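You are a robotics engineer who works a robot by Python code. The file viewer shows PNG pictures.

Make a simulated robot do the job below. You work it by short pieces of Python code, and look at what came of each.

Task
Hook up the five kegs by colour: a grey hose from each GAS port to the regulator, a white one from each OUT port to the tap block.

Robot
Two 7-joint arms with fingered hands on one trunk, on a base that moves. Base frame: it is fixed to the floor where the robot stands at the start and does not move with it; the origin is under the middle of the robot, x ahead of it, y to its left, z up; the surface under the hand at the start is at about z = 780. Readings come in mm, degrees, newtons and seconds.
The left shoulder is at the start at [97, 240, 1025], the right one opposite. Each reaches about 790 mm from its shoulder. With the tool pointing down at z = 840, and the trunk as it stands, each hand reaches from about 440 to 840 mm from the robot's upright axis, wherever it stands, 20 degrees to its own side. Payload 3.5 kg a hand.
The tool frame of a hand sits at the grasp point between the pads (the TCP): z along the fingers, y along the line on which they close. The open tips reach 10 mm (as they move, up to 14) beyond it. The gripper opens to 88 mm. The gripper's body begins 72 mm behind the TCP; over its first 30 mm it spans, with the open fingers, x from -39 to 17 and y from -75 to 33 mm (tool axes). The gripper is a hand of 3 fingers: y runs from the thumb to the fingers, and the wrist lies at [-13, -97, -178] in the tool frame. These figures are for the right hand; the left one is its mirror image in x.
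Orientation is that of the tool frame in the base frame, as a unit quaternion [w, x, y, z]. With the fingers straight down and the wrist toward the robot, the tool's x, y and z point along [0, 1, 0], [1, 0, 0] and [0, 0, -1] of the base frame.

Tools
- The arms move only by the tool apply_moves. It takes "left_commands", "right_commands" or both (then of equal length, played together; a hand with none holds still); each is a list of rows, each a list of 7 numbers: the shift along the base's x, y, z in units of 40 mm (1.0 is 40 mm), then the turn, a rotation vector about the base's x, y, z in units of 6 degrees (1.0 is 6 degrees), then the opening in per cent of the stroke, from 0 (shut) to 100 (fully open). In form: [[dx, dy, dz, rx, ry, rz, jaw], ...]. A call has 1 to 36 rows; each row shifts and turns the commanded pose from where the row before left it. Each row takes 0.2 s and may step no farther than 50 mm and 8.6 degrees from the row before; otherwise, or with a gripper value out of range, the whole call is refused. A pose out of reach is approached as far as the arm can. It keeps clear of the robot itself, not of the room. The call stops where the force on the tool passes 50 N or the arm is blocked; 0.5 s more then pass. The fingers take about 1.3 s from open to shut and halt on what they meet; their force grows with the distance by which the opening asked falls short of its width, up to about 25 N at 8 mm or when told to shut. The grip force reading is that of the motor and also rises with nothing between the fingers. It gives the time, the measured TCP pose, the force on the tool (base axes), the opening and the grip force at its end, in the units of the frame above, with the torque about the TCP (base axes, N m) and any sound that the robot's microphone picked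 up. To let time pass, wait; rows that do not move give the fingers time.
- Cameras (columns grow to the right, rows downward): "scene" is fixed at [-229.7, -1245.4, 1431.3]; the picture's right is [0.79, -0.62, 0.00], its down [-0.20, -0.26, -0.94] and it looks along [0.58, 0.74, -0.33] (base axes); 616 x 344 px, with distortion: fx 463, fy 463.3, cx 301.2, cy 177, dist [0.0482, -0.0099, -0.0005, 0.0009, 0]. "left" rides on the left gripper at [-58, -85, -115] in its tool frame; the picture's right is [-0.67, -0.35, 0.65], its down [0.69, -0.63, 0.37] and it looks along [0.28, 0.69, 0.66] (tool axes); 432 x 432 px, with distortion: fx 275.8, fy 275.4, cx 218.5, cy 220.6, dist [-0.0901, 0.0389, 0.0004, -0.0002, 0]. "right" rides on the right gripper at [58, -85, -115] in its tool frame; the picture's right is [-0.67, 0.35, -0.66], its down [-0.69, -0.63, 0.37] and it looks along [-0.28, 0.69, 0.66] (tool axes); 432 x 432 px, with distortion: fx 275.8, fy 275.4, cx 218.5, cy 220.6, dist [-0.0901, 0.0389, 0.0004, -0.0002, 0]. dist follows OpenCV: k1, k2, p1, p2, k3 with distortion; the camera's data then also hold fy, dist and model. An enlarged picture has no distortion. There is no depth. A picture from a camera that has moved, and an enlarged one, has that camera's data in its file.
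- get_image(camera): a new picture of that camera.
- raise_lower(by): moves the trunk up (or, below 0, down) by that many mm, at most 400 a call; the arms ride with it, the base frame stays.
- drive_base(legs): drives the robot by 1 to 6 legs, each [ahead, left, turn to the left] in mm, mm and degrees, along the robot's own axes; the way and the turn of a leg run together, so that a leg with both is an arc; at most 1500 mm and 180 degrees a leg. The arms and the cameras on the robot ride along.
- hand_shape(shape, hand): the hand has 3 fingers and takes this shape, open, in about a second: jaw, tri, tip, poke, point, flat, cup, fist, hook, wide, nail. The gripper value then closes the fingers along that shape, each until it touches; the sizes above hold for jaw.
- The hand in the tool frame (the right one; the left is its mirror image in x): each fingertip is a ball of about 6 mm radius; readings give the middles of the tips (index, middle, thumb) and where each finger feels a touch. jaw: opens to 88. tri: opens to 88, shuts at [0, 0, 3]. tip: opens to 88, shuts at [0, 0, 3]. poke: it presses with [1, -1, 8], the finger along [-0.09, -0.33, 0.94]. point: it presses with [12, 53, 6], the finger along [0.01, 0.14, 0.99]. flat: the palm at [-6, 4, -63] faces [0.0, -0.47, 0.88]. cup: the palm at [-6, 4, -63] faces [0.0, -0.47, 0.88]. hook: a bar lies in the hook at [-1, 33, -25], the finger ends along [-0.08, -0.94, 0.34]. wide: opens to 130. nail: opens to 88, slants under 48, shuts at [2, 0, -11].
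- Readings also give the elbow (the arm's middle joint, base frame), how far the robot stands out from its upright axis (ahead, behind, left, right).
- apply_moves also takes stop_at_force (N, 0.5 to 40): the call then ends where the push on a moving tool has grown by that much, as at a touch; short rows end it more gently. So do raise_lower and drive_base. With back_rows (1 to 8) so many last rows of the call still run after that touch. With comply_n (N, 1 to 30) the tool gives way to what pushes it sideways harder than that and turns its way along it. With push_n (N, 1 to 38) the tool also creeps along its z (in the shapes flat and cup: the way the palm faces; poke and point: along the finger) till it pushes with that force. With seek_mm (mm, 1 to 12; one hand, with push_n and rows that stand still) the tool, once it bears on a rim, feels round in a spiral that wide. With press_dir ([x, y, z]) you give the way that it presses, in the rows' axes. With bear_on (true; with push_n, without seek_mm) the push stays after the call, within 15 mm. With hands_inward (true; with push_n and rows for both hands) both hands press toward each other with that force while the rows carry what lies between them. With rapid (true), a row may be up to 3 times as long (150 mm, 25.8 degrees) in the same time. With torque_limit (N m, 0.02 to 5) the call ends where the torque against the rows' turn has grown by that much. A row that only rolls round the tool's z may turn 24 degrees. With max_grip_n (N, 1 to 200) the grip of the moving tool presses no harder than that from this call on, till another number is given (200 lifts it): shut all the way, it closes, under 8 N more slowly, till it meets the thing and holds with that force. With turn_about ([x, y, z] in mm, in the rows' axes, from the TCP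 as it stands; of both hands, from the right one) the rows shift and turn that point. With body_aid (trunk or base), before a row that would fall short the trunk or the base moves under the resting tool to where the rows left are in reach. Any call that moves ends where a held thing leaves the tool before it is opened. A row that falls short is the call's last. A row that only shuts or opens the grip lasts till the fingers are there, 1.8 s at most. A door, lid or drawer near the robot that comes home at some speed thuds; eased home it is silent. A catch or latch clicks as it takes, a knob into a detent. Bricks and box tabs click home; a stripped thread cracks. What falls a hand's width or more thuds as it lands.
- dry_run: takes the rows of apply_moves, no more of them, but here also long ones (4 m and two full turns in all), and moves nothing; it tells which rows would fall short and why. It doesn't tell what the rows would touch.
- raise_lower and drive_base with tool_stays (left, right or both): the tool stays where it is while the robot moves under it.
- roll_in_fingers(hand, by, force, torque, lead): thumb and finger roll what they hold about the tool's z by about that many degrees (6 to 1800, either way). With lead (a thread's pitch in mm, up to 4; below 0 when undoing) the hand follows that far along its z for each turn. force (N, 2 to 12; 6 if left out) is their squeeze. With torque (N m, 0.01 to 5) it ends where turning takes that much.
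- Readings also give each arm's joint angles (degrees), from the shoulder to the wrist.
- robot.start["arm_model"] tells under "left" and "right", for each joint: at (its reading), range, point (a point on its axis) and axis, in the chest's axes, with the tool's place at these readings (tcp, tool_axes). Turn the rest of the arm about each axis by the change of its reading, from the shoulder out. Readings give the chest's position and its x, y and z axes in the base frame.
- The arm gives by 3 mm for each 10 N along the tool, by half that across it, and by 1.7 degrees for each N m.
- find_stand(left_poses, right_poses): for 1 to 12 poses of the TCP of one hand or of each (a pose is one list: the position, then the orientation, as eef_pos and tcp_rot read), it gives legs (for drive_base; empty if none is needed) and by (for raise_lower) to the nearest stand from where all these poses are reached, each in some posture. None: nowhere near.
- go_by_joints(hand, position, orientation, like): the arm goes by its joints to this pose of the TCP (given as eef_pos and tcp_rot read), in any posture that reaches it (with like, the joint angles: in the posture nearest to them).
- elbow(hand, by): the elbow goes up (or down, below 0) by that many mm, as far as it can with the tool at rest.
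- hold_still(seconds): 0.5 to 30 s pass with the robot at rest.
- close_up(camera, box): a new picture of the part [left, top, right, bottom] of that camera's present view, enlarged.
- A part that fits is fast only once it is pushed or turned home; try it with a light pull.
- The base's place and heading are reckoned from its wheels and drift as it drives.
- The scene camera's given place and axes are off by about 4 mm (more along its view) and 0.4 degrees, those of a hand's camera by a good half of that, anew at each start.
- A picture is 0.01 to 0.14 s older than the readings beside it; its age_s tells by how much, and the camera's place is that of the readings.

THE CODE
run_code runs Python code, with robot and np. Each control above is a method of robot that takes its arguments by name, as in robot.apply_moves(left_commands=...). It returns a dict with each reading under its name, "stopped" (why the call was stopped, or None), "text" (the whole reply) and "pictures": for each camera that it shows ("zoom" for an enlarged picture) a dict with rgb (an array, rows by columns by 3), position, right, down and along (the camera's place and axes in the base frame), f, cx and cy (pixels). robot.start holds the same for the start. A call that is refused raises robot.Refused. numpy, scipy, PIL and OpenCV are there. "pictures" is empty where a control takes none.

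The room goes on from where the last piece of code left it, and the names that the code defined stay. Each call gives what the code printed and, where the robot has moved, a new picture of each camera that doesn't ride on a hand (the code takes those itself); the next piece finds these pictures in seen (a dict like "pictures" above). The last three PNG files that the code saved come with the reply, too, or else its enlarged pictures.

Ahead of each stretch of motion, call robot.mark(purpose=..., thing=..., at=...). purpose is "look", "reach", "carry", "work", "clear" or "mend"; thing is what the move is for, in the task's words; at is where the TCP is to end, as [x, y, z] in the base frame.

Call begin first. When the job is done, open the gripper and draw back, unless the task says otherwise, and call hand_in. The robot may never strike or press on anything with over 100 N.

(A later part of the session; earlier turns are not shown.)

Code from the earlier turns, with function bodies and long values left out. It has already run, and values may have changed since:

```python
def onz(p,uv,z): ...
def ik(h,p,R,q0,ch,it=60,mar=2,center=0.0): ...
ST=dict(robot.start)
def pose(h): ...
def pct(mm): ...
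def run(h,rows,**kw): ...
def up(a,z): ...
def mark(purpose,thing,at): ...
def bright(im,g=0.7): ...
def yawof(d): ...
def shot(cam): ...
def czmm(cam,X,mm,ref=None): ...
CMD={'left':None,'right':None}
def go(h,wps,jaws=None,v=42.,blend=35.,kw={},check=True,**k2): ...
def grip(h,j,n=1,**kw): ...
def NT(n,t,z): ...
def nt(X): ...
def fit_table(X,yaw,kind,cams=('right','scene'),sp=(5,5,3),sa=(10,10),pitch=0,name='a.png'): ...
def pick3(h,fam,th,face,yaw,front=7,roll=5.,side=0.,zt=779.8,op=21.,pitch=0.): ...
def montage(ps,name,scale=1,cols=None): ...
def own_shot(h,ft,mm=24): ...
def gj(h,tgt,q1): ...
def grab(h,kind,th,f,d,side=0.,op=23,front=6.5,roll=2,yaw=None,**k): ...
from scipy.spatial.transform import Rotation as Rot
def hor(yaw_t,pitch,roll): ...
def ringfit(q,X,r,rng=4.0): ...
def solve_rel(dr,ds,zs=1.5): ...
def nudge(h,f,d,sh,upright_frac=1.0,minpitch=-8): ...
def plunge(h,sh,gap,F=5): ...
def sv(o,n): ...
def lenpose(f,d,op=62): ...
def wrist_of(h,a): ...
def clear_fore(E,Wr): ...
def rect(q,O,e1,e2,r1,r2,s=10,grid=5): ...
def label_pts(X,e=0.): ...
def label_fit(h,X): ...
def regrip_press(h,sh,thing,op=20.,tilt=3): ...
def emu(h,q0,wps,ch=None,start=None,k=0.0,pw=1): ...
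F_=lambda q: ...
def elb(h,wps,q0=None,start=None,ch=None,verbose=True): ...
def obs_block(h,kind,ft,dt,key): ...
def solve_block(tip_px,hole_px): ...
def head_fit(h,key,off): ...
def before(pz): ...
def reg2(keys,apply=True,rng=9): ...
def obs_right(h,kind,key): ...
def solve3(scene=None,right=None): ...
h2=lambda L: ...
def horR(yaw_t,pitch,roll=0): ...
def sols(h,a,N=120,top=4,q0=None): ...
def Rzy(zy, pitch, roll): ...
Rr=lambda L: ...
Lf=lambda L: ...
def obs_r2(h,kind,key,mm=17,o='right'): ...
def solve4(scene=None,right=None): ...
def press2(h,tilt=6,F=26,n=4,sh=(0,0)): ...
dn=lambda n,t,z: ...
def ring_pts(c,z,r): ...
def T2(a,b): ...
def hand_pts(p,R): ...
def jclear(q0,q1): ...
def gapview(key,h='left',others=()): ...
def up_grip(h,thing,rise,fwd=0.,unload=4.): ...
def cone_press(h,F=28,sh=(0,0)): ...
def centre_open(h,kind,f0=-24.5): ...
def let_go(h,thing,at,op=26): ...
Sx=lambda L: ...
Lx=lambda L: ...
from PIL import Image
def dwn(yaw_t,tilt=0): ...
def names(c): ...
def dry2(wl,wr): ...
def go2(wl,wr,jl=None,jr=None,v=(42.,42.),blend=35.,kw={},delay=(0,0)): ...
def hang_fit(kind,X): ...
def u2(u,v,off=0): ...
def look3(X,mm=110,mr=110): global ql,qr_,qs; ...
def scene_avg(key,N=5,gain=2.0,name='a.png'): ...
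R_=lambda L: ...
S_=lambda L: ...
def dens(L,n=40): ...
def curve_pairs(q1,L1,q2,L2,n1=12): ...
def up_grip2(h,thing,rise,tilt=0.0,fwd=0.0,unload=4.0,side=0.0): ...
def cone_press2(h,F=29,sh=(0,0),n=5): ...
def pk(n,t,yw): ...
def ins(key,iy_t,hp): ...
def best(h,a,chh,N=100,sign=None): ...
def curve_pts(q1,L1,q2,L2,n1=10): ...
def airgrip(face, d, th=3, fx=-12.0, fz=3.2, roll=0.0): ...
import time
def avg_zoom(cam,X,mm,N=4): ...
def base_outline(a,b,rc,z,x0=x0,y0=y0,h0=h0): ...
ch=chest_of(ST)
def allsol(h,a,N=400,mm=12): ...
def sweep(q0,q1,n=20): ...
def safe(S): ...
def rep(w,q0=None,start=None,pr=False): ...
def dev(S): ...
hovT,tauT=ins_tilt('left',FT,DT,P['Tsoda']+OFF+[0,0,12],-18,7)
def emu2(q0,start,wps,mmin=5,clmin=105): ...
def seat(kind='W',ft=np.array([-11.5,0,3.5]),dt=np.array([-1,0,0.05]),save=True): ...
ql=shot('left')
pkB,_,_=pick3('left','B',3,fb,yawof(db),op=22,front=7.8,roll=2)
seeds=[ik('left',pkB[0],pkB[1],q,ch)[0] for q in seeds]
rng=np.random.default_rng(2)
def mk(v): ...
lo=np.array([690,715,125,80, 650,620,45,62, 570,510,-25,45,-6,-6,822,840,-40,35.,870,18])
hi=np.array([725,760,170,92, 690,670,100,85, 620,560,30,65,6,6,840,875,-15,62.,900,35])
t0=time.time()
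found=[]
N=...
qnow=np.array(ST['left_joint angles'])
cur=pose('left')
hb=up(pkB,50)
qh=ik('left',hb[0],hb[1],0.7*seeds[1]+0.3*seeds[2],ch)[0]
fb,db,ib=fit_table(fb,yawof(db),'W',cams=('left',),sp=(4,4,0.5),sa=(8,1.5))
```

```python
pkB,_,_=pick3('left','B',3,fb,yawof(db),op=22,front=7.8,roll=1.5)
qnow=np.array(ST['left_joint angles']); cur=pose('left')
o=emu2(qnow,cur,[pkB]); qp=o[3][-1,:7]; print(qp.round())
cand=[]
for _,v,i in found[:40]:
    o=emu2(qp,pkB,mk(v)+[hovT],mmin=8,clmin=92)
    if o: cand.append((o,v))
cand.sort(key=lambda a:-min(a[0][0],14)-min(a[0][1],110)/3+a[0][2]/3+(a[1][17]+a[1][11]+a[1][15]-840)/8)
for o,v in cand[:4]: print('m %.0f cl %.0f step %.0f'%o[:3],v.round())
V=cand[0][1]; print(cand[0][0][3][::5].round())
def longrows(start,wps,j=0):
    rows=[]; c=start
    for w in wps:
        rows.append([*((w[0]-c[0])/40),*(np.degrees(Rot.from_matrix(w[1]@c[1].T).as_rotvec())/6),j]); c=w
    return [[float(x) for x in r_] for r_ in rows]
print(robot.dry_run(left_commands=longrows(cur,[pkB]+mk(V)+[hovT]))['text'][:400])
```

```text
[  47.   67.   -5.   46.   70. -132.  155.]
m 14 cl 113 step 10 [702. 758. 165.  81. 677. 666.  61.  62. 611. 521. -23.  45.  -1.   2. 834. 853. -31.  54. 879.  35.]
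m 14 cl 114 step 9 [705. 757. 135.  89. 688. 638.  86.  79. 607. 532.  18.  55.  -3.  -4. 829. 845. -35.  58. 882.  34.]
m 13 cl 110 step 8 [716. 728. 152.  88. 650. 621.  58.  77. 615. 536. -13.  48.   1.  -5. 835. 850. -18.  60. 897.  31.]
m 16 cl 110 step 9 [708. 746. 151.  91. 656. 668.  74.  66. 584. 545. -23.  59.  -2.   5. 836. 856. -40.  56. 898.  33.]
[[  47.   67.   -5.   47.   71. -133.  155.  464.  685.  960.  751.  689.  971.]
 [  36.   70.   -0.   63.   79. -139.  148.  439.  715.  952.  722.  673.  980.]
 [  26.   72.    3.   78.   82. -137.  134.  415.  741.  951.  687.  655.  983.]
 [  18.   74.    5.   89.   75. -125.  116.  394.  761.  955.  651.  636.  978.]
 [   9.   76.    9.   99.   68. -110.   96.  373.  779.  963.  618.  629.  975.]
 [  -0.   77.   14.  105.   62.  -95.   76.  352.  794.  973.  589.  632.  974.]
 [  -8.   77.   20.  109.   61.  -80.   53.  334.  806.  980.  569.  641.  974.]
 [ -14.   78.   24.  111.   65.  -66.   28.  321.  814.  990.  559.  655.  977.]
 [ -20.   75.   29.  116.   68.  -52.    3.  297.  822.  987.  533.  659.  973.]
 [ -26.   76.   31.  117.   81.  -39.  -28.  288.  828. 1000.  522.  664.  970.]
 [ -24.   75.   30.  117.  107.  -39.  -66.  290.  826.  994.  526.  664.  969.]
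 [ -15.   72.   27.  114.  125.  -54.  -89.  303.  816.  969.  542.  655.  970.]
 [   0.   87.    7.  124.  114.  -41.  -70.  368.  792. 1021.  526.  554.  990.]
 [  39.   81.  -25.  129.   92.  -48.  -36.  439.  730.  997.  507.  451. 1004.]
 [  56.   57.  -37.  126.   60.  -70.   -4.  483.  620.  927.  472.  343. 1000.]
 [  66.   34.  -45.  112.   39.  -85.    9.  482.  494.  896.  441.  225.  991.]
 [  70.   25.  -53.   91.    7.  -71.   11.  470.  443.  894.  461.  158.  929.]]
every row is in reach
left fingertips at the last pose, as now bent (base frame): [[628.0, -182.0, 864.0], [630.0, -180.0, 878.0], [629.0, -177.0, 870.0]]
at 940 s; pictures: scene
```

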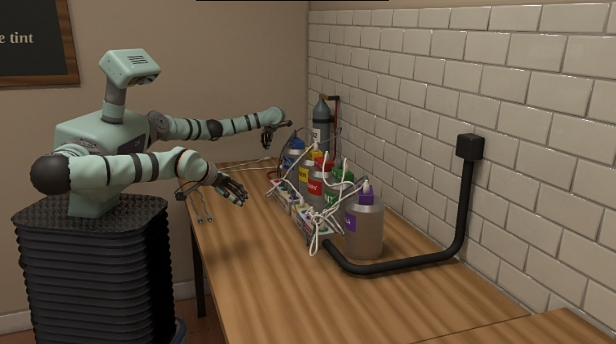

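```python
res=grab('left','W',3,fb,db,op=22,front=7.8,roll=1.5,via=[up(pkB,22)],jaws=[pct(22)])
print(res)
ql=shot('left'); Image.fromarray(bright(ql['rgb'])).resize((864,864),Image.LANCZOS).save('b.png')
```

```text
t 941.4  l p [956.6, 515.6, 791.4] F [0.8, -0.4, -0.9] w 21.4 gf 0.1 q [46, 67, -4, 48, 72, -135, 157] ez 951
   | stops so far: 1
   err [ 1.9  0.3 -0.8] ang 0.13 rows 2
t 942.0  l p [955.8, 514.0, 791.3] F [0.2, -0.4, 3.3] w 21.7 gf 0.0 q [46, 67, -4, 49, 72, -135, 157] ez 953
   | left_touch: [-, [12.8, 17.2, 10.5], [-3.3, -20.3, 10.3]]
   | stops so far: 1
   above nominal 0.6 xy [ 1.14 -1.32]
t 942.7  l p [955.5, 513.7, 791.8] F [1.0, 0.1, 4.3] w 9.2 gf 0.2 q [46, 67, -4, 49, 72, -135, 157] ez 953
   | left_touch: [[-4.8, 4.0, 3.8], [11.5, 7.0, 7.3], [-2.6, -16.9, 7.6]]
   | stops so far: 1
t 943.2  l p [955.7, 514.0, 790.7] F [-0.2, -0.3, 2.8] w 9.2 gf 6.1 q [46, 67, -4, 49, 72, -135, 157] ez 953
   | left_touch: [[-5.1, 4.1, 4.2], [11.1, 5.6, 6.3], [-1.3, -11.9, 5.0]]
   | stops so far: 1
inhand [-9.92 -0.63  5.44] yaw -1.6 pitch 3.7 z0 4.8 y0 -0.4 sc 0.202 [0.65]
GRIP DOUBTFUL
(array([-9.96, -0.7 ,  5.34]), array([-1.  , -0.03,  0.07]), np.False_)
at 943 s; pictures: scene, a.png, b.png
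```

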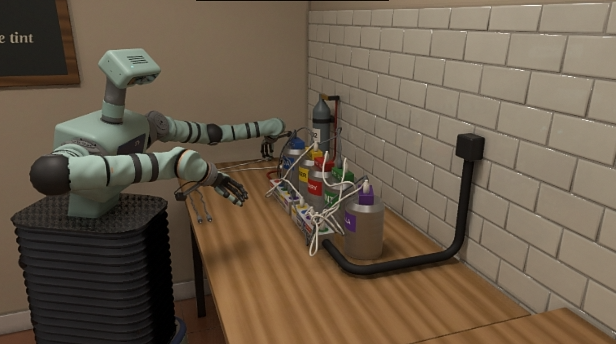

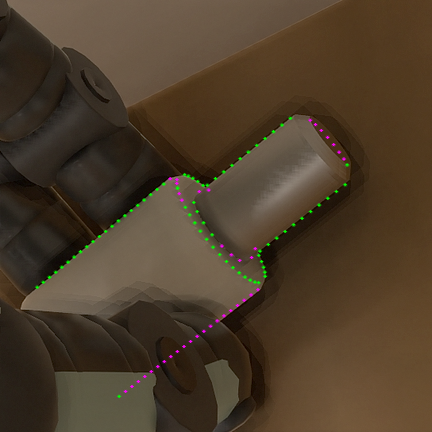

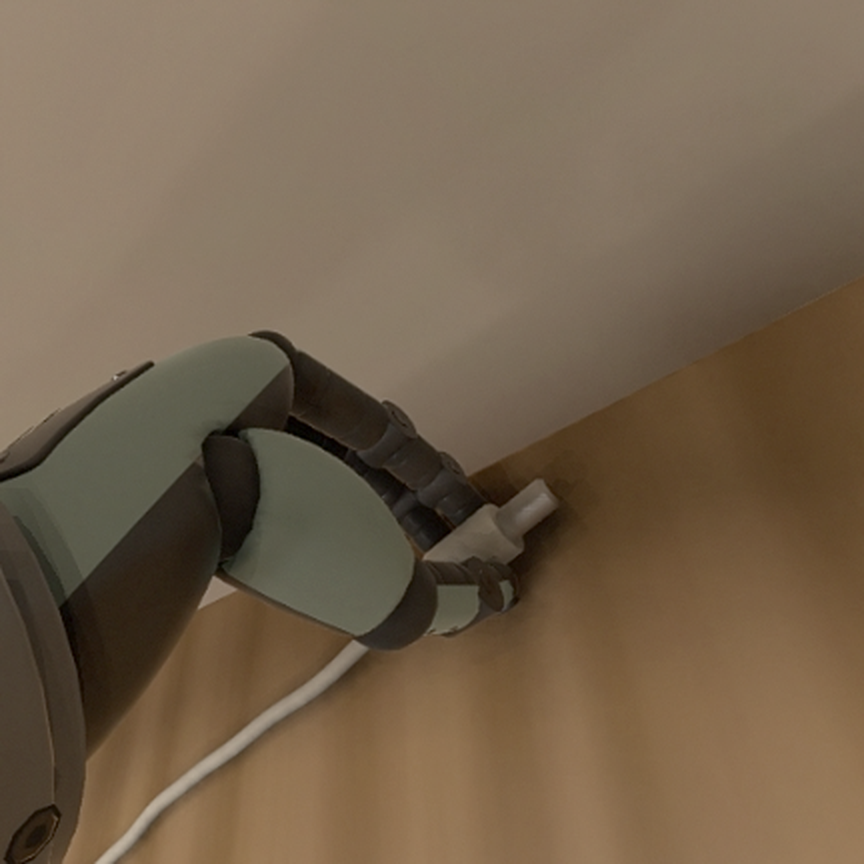

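```python
r=run('left',[[0,0,0.075,0,0,0,0],[0,0,0.125,0,0,0,0],[0,0,0,0,0,0,0]],max_grip_n=6); CMD['left']=None
f1,d1,s_=seat(ft=np.array([-10.5,0,3.5]))
ql=shot('left'); Image.fromarray(bright(ql['rgb'])).resize((864,864),Image.LANCZOS).save('b.png')
print(ST['left_fingertips'])
```

```text
t 944.7  l p [951.8, 515.8, 797.1] F [0.6, 0.2, -0.6] w 9.0 gf 6.6 q [44, 68, -2, 51, 74, -139, 159] ez 953
   | left_touch: [[-3.6, 3.4, 3.8], [9.8, 5.1, 2.9], [-0.1, -10.1, 2.9]]
   | stops so far: 1
inhand [-11.64  -1.71   5.49] yaw -2.4 pitch 4.1 z0 4.7 y0 -1.2 sc 0.198 [0.69]
   seat 6.4 pitch 4.1
[[-5.2, 8.3, 3.2], [8.9, 9.8, 3.6], [0.0, -15.7, 2.4]]
at 945 s; pictures: scene, a.png, b.png
```

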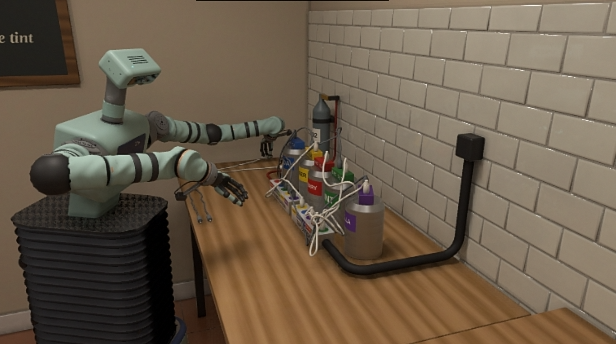

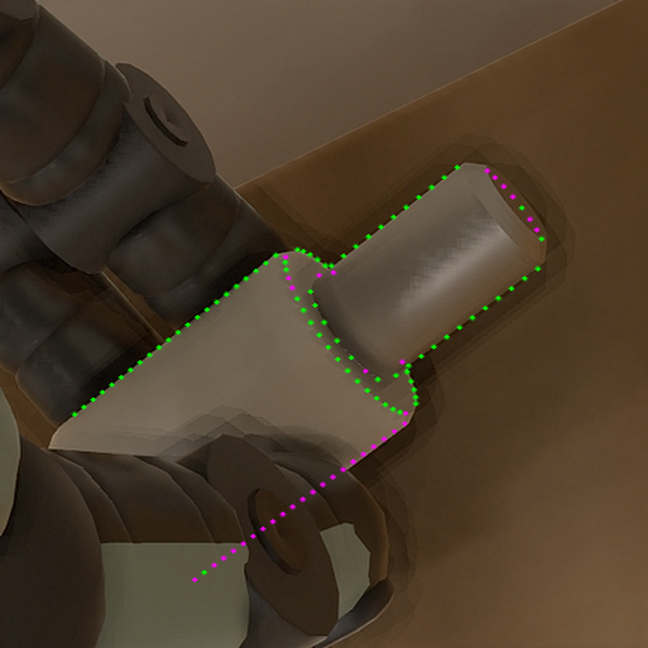

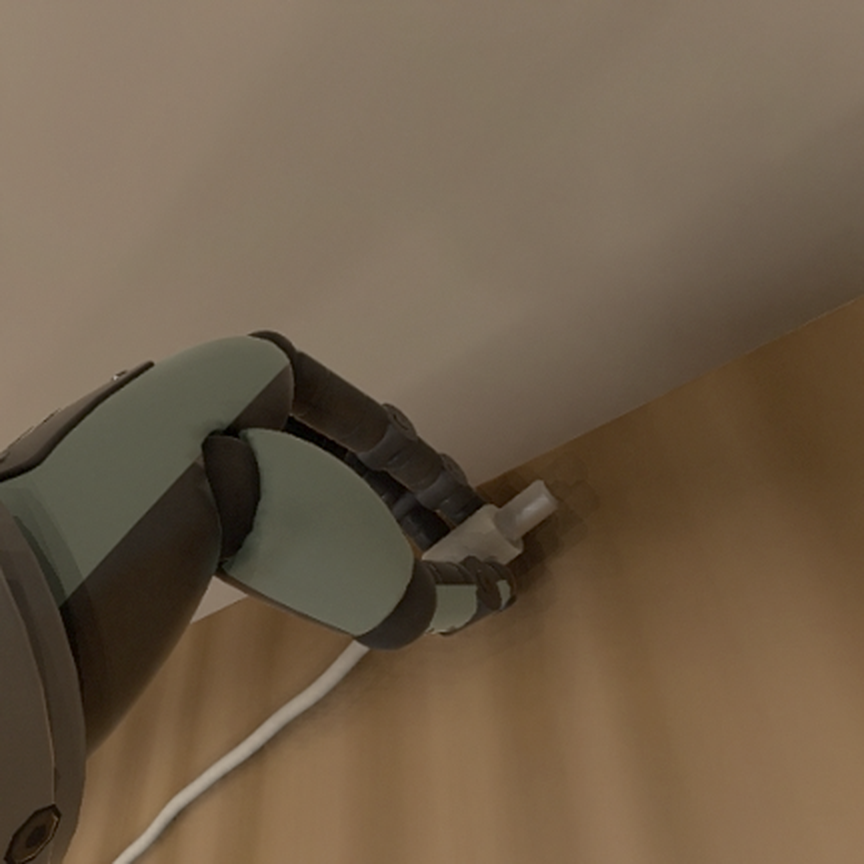

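```python
r=run('left',[[0,0,-0.1,0,0,0,0],[0,0,-0.02,0,0,0,0],[0,0,0,0,0,0,0],[0,0,0,0,0,0,0]],push_n=1.2,press_dir=[0,0,-1]); CMD['left']=None
p,R=pose('left'); sh=-2.5*R[:,1]+0.8*R[:,0]
r=run('left',[[sh[0]/80,sh[1]/80,0,0,0,0,pct(18)],[sh[0]/80,sh[1]/80,0,0,0,0,pct(19)]]); CMD['left']=None
r=grip('left',0,max_grip_n=6)
r=grip('left',0)
f1,d1,s_=seat(ft=np.array([-10.5,0,3.5]))
ql=shot('left'); Image.fromarray(bright(ql['rgb'])).resize((864,864),Image.LANCZOS).save('b.png')
```

```text
t 946.0  l p [953.9, 514.6, 791.2] F [0.9, 0.0, -0.6] w 9.0 gf 5.5 q [44, 67, -2, 50, 73, -137, 158] ez 951
   | left_touch: [[-3.9, 4.1, 4.1], [8.7, 5.9, 3.6], [0.1, -10.8, 3.2]]
   | stops so far: 1
t 946.9  l p [951.8, 512.2, 790.1] F [0.5, -0.1, 0.3] w 14.8 gf 0.1 q [44, 67, -2, 51, 73, -138, 159] ez 952
   | left_touch: [-, -, [-3.4, -20.9, 9.3]]
   | stops so far: 1
t 947.8  l p [951.9, 512.0, 790.0] F [-0.1, -0.8, 0.2] w 8.9 gf 6.3 q [44, 67, -2, 51, 73, -138, 159] ez 952
   | left_touch: [[-6.0, 3.7, 4.3], [10.0, 5.1, 2.3], [-0.3, -10.7, 3.8]]
   | stops so far: 1
t 948.1  l p [951.8, 512.2, 790.1] F [0.1, -1.1, 0.0] w 7.8 gf 6.1 q [44, 67, -2, 51, 73, -138, 159] ez 952
   | left_touch: [[-5.0, 4.0, 4.0], [9.9, 4.4, 2.6], [-0.2, -11.2, 3.1]]
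   | stops so far: 1
inhand [-12.66  -0.96   4.76] yaw -4.5 pitch 3.8 z0 3.9 y0 0.0 sc 0.199 [0.61]
   seat 3.9 pitch 3.8
at 948 s; pictures: scene, a.png, b.png
```

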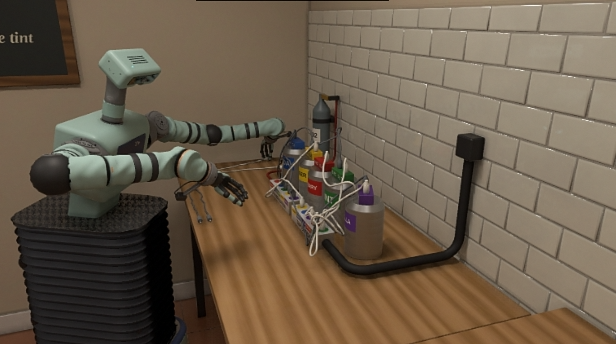

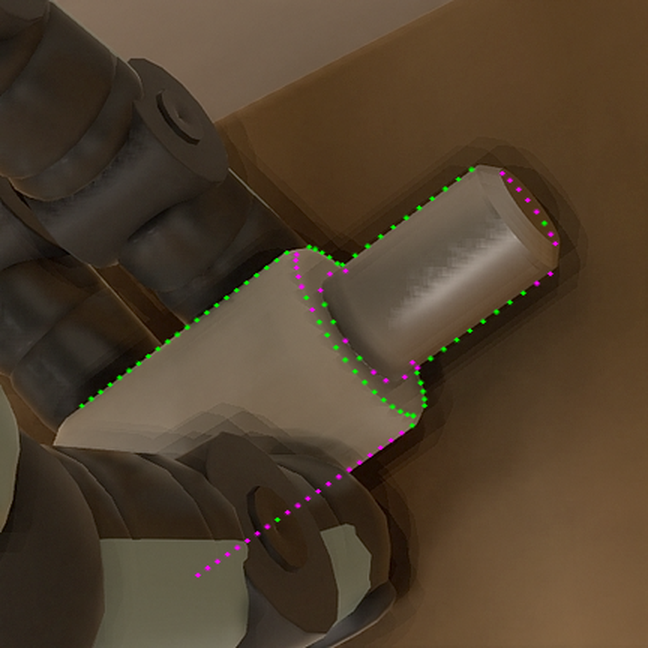

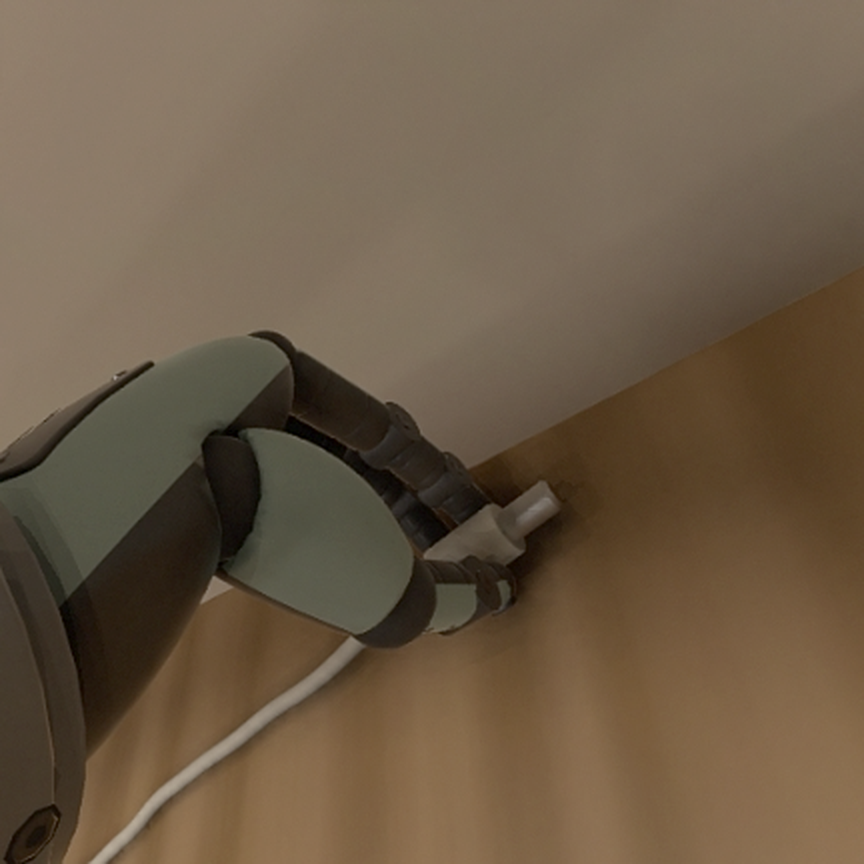

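```python
mark('carry','white hose plug to the soda port of the tap block',hovT[0])
p,R=pose('left')
W=mk(V); W[0]=(p+[0,0,12],R)
q_0=own_shot('left',np.array([-11.5,0,3.5]))
r=grip('left',0,max_grip_n=13)
r=go('left',W[:4],v=34,blend=25,check=False)
q_a=own_shot('left',np.array([-11.5,0,3.5]))
montage([bright(q_0['rgb']),bright(q_a['rgb'])],'c.png',1.5)
look3(NT(600,600,820),220,300)
```

```text
t 948.7  l p [951.8, 512.2, 790.1] F [0.6, 0.5, -0.2] w 7.1 gf 13.3 q [44, 67, -2, 51, 73, -138, 159] ez 952
   | left_touch: [[-5.2, 3.7, 4.2], [9.0, 5.3, 3.4], [0.8, -10.9, 3.4]]
   | stops so far: 1
t 958.1  l p [745.7, 299.3, 833.3] F [0.5, 0.2, -1.0] w 7.4 gf 13.0 q [-14, 70, 28, 115, 123, -57, -85] ez 954
   | left_touch: [[-3.8, 4.6, 3.4], [8.8, 5.2, 2.1], [1.4, -9.5, 2.3]]
   | stops so far: 1
   err [ 0.7  0.1 -1. ] ang 0.28 rows 39
at 960 s; pictures: scene, c.png, a.png, b.png
```

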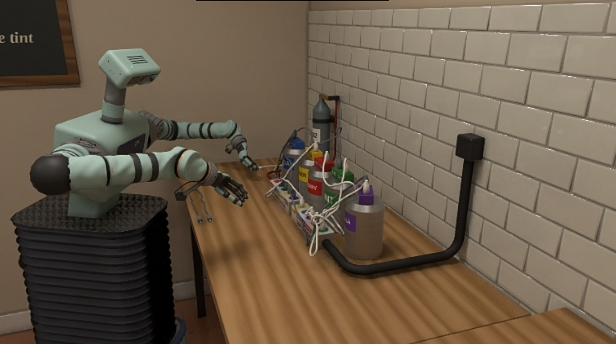

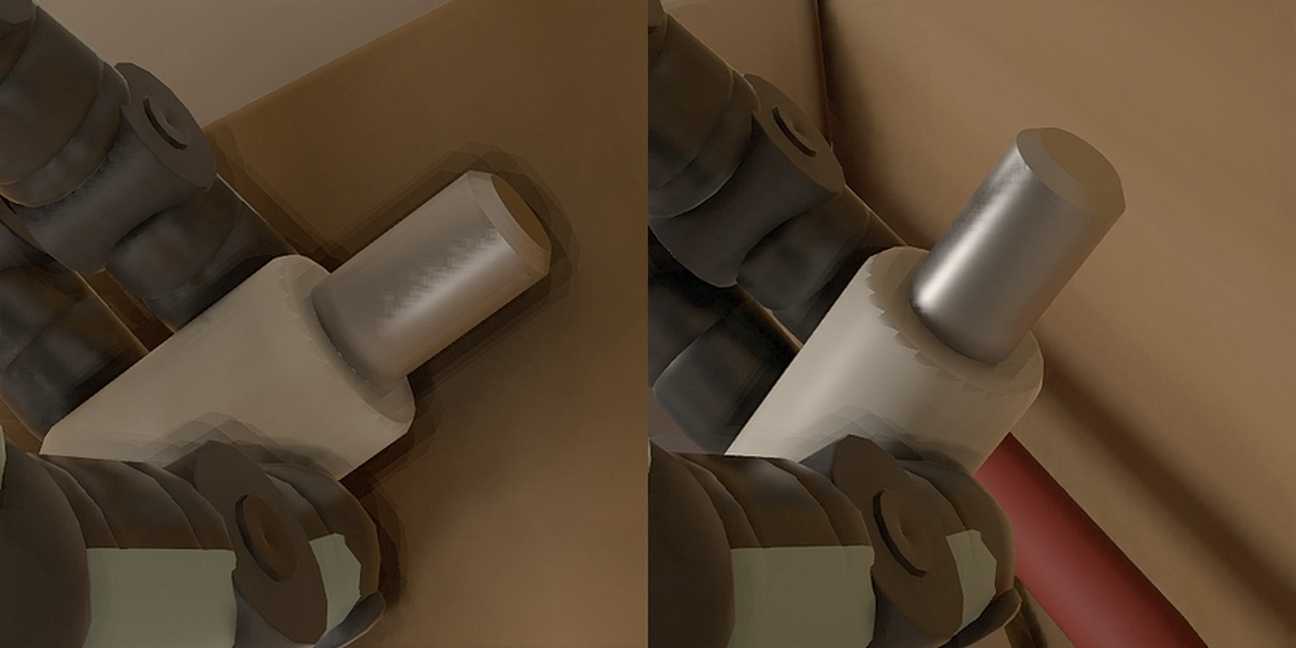

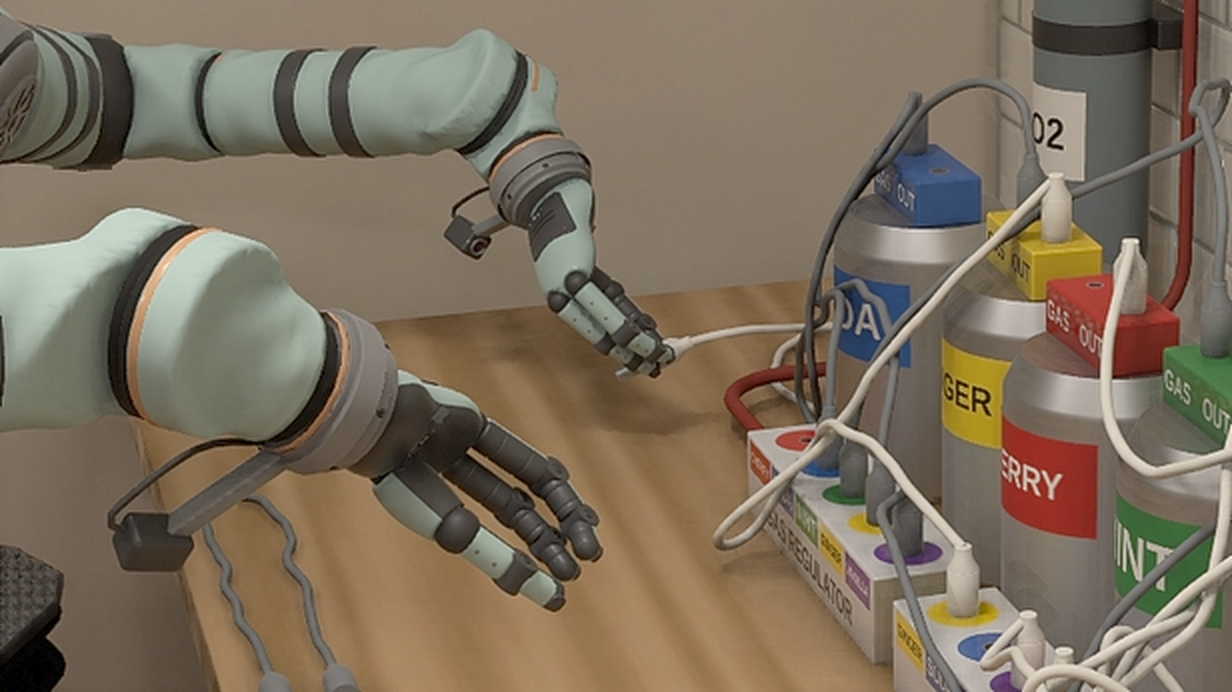

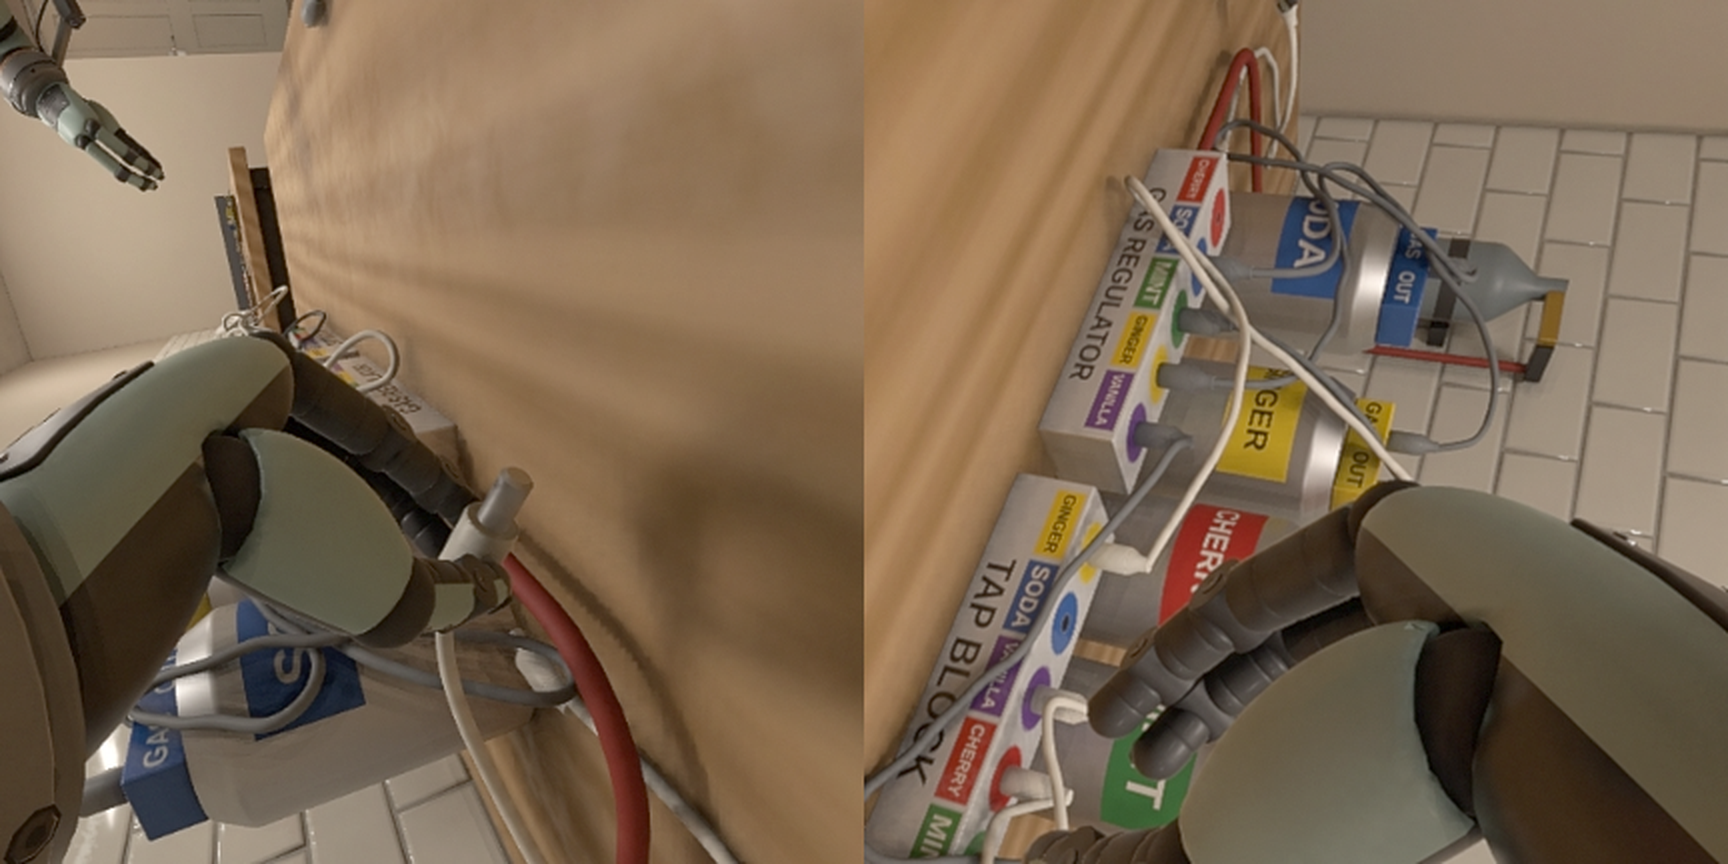

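```python
qs=czmm('scene',NT(720,540,820),70); ql=czmm('left',NT(720,490,800),70); qr_=czmm('right',NT(720,520,810),90)
Image.fromarray(bright(qs['rgb'])).resize((1232,692),Image.LANCZOS).save('a.png')
Image.fromarray(np.hstack([bright(ql['rgb']),bright(qr_['rgb'])])).resize((1728,864),Image.LANCZOS).save('b.png')
```

```text
at 964 s; pictures: a.png, b.png
```

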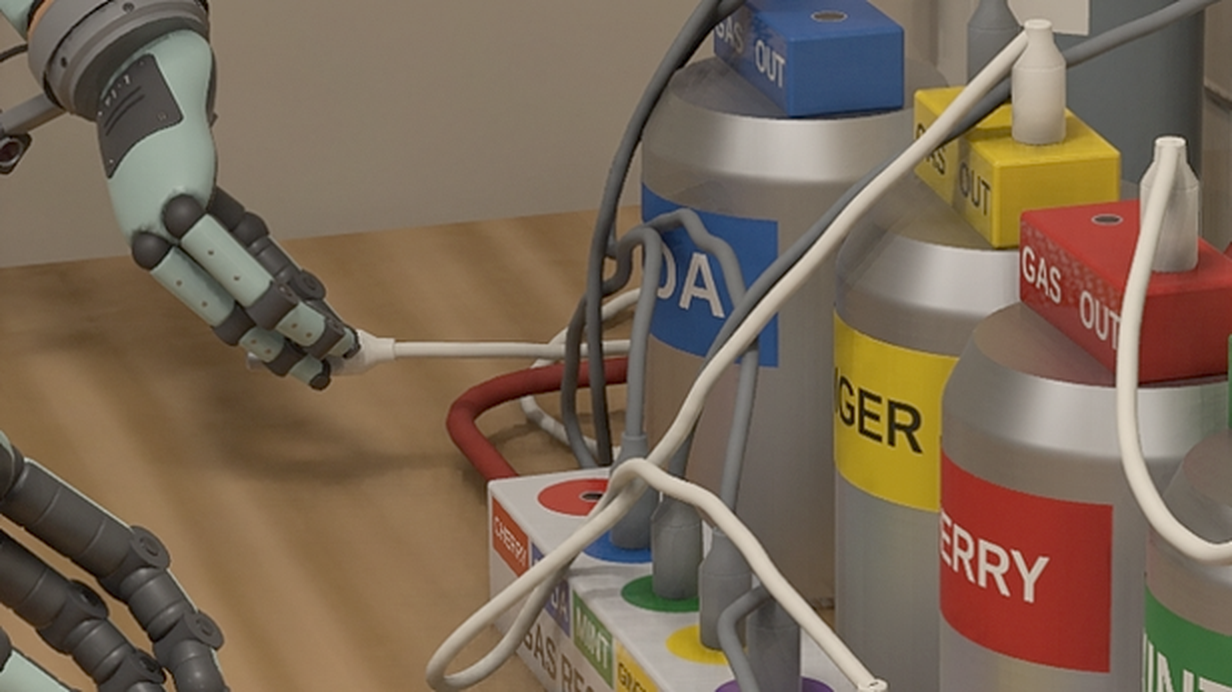

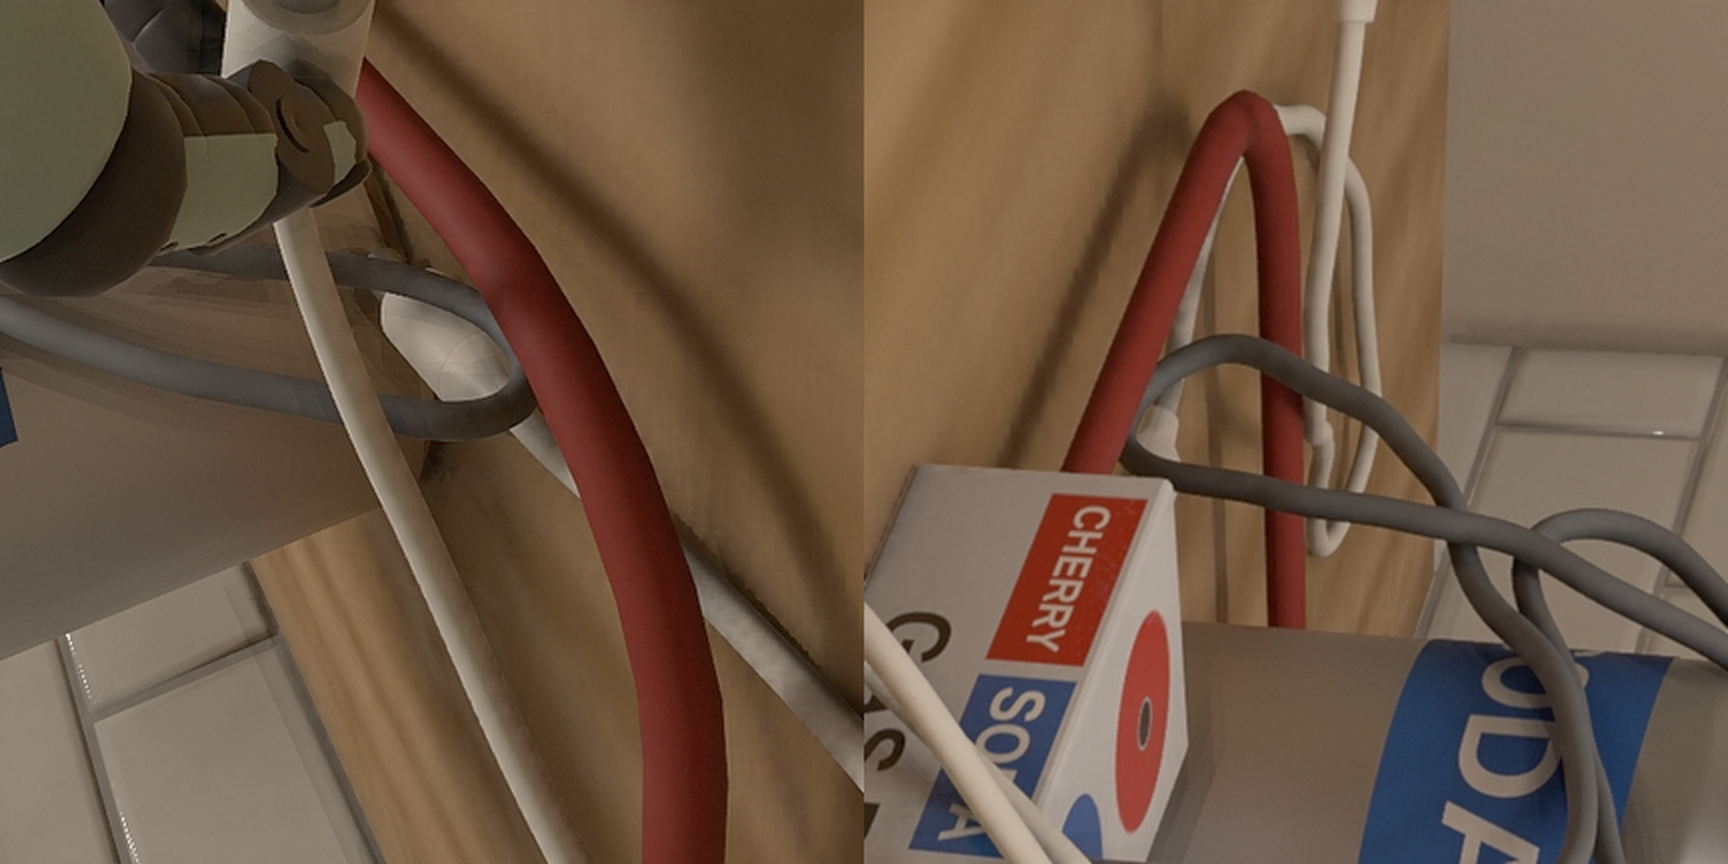

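```python
qnow=np.array(ST['left_joint angles']); cur=pose('left')
opts=[]
for yw,pt,n2,t2 in ((-23,50,500,680),(-10,52,510,680),(-10,52,540,690),(0,55,540,680)):
    w=[(NT(598,640,824),hor((yw-23)/2,(45+pt)/2,0)),(NT(n2,t2,800),hor(yw,pt,0))]
    o=emu2(qnow,cur,w,mmin=6,clmin=90)
    print(yw,pt,n2,t2,None if o is None else (np.round(o[:3]),o[3][-1].round()))
    if o and o[3][:,8].max()<875: opts.append(w); break
if opts:
    mark('mend','white hose for the soda keg',opts[0][-1][0])
    r=go('left',opts[0],v=26,blend=30,check=False)
look3(NT(640,620,800),160,250)
```

```text
-23 50 500 680 (array([ 20., 165.,   4.]), array([ -39.,   50.,   49.,  112.,  144.,  -83., -103.,  155.,  828.,  951.,  442.,  810.,  945.]))
t 967.1  l p [693.1, 486.5, 800.4] F [0.1, -0.9, 0.2] w 6.5 gf 13.1 q [-38, 50, 50, 112, 143, -83, -102] ez 947
   | left_touch: [[-4.9, 6.3, 4.3], [7.0, 2.1, 4.8], [-2.2, -9.1, 3.2]]
   | stops so far: 1
   err [2.3 1.5 0.4] ang 0.34 rows 11
at 967 s; pictures: scene, a.png, b.png
```

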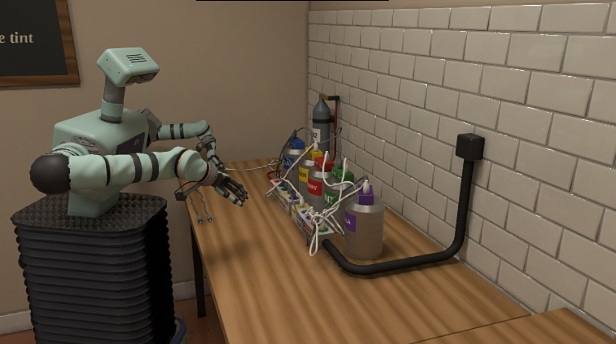

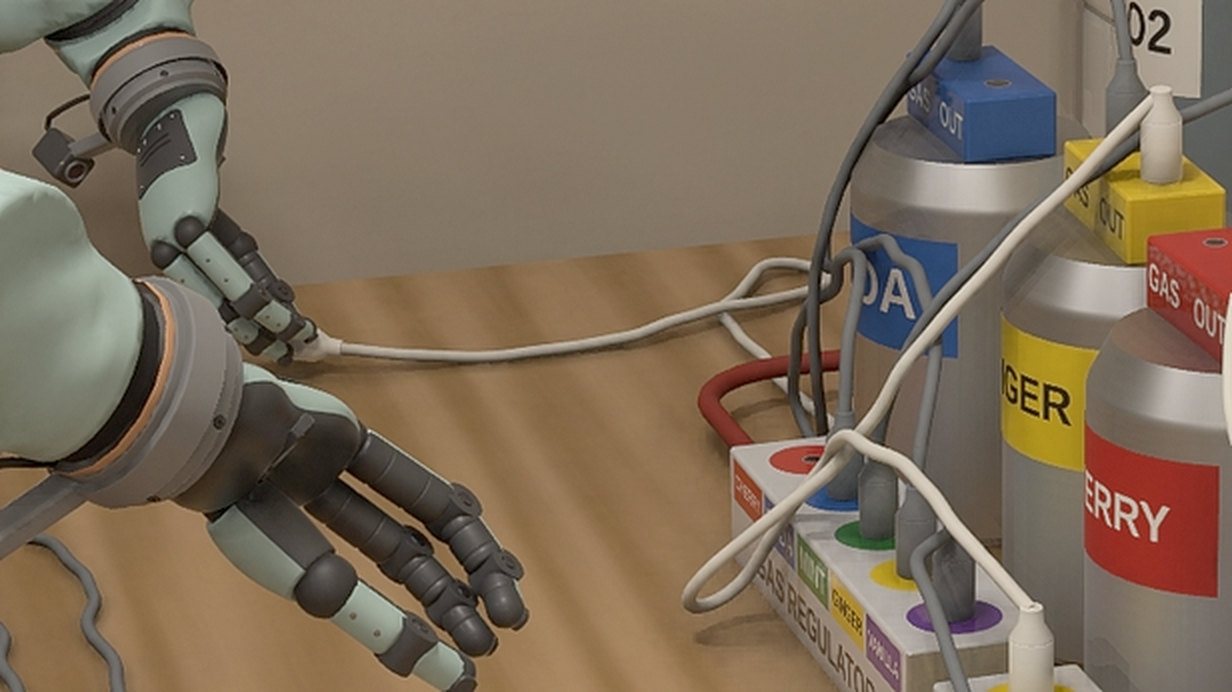

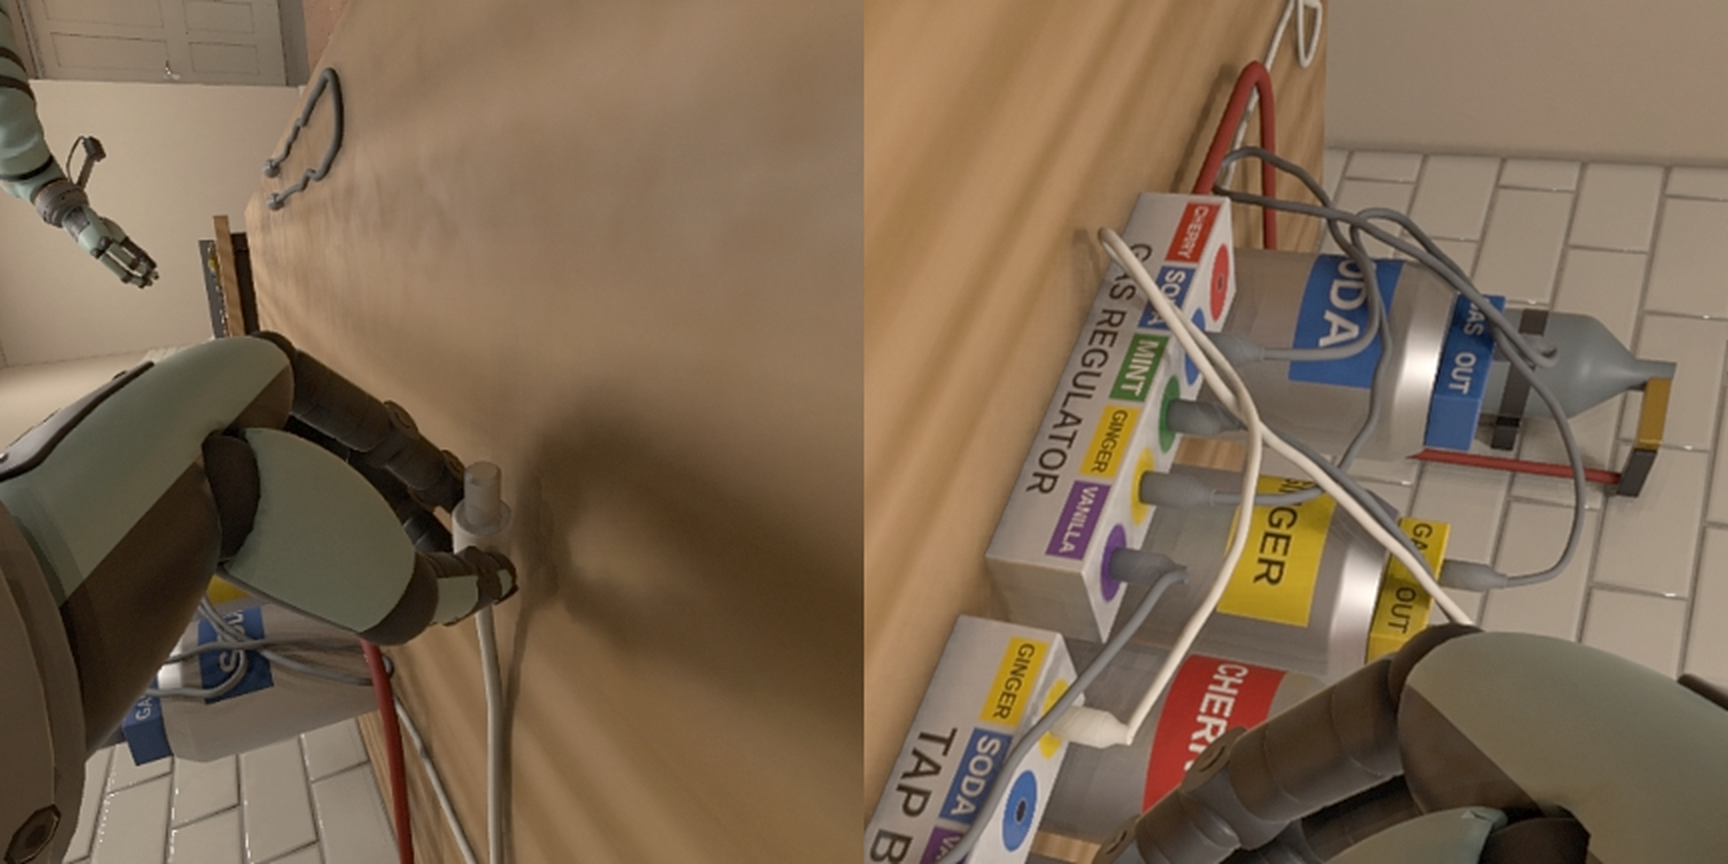

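```python
qnow=np.array(ST['left_joint angles']); cur=pose('left')
opts=[]
for yw,pt,n2,t2 in ((18,52,530,735),(15,55,545,740),(10,55,545,750),(5,55,550,760)):
    w=[(NT(n2,t2,800),hor(yw,pt,0))]
    o=emu2(qnow,cur,w,mmin=6,clmin=90)
    print(yw,pt,n2,t2,None if o is None else (np.round(o[:3]),o[3][-1].round()))
    if o and o[3][:,8].max()<875: opts.append(w); break
if opts:
    mark('mend','white hose for the soda keg',opts[0][-1][0])
    r=go('left',opts[0],v=20,blend=30,check=False)
look3(NT(660,680,800),160,250)
```

```text
18 52 530 735 (array([ 23., 165.,   5.]), array([-43.,  44.,  51., 120., 109., -52., -71., 119., 821., 953., 406., 797., 948.]))
t 970.3  l p [738.4, 527.0, 798.7] F [-1.1, -0.1, -0.5] w 6.5 gf 12.6 q [-45, 46, 52, 121, 109, -51, -70] ez 960
   | left_touch: [[-5.9, 3.7, 2.9], [6.7, 4.8, 8.9], [0.0, -8.7, 2.8]]
   | stops so far: 1
   err [ 1.6 -0.6 -1.3] ang 0.40 rows 14
at 972 s; pictures: scene, a.png, b.png
```

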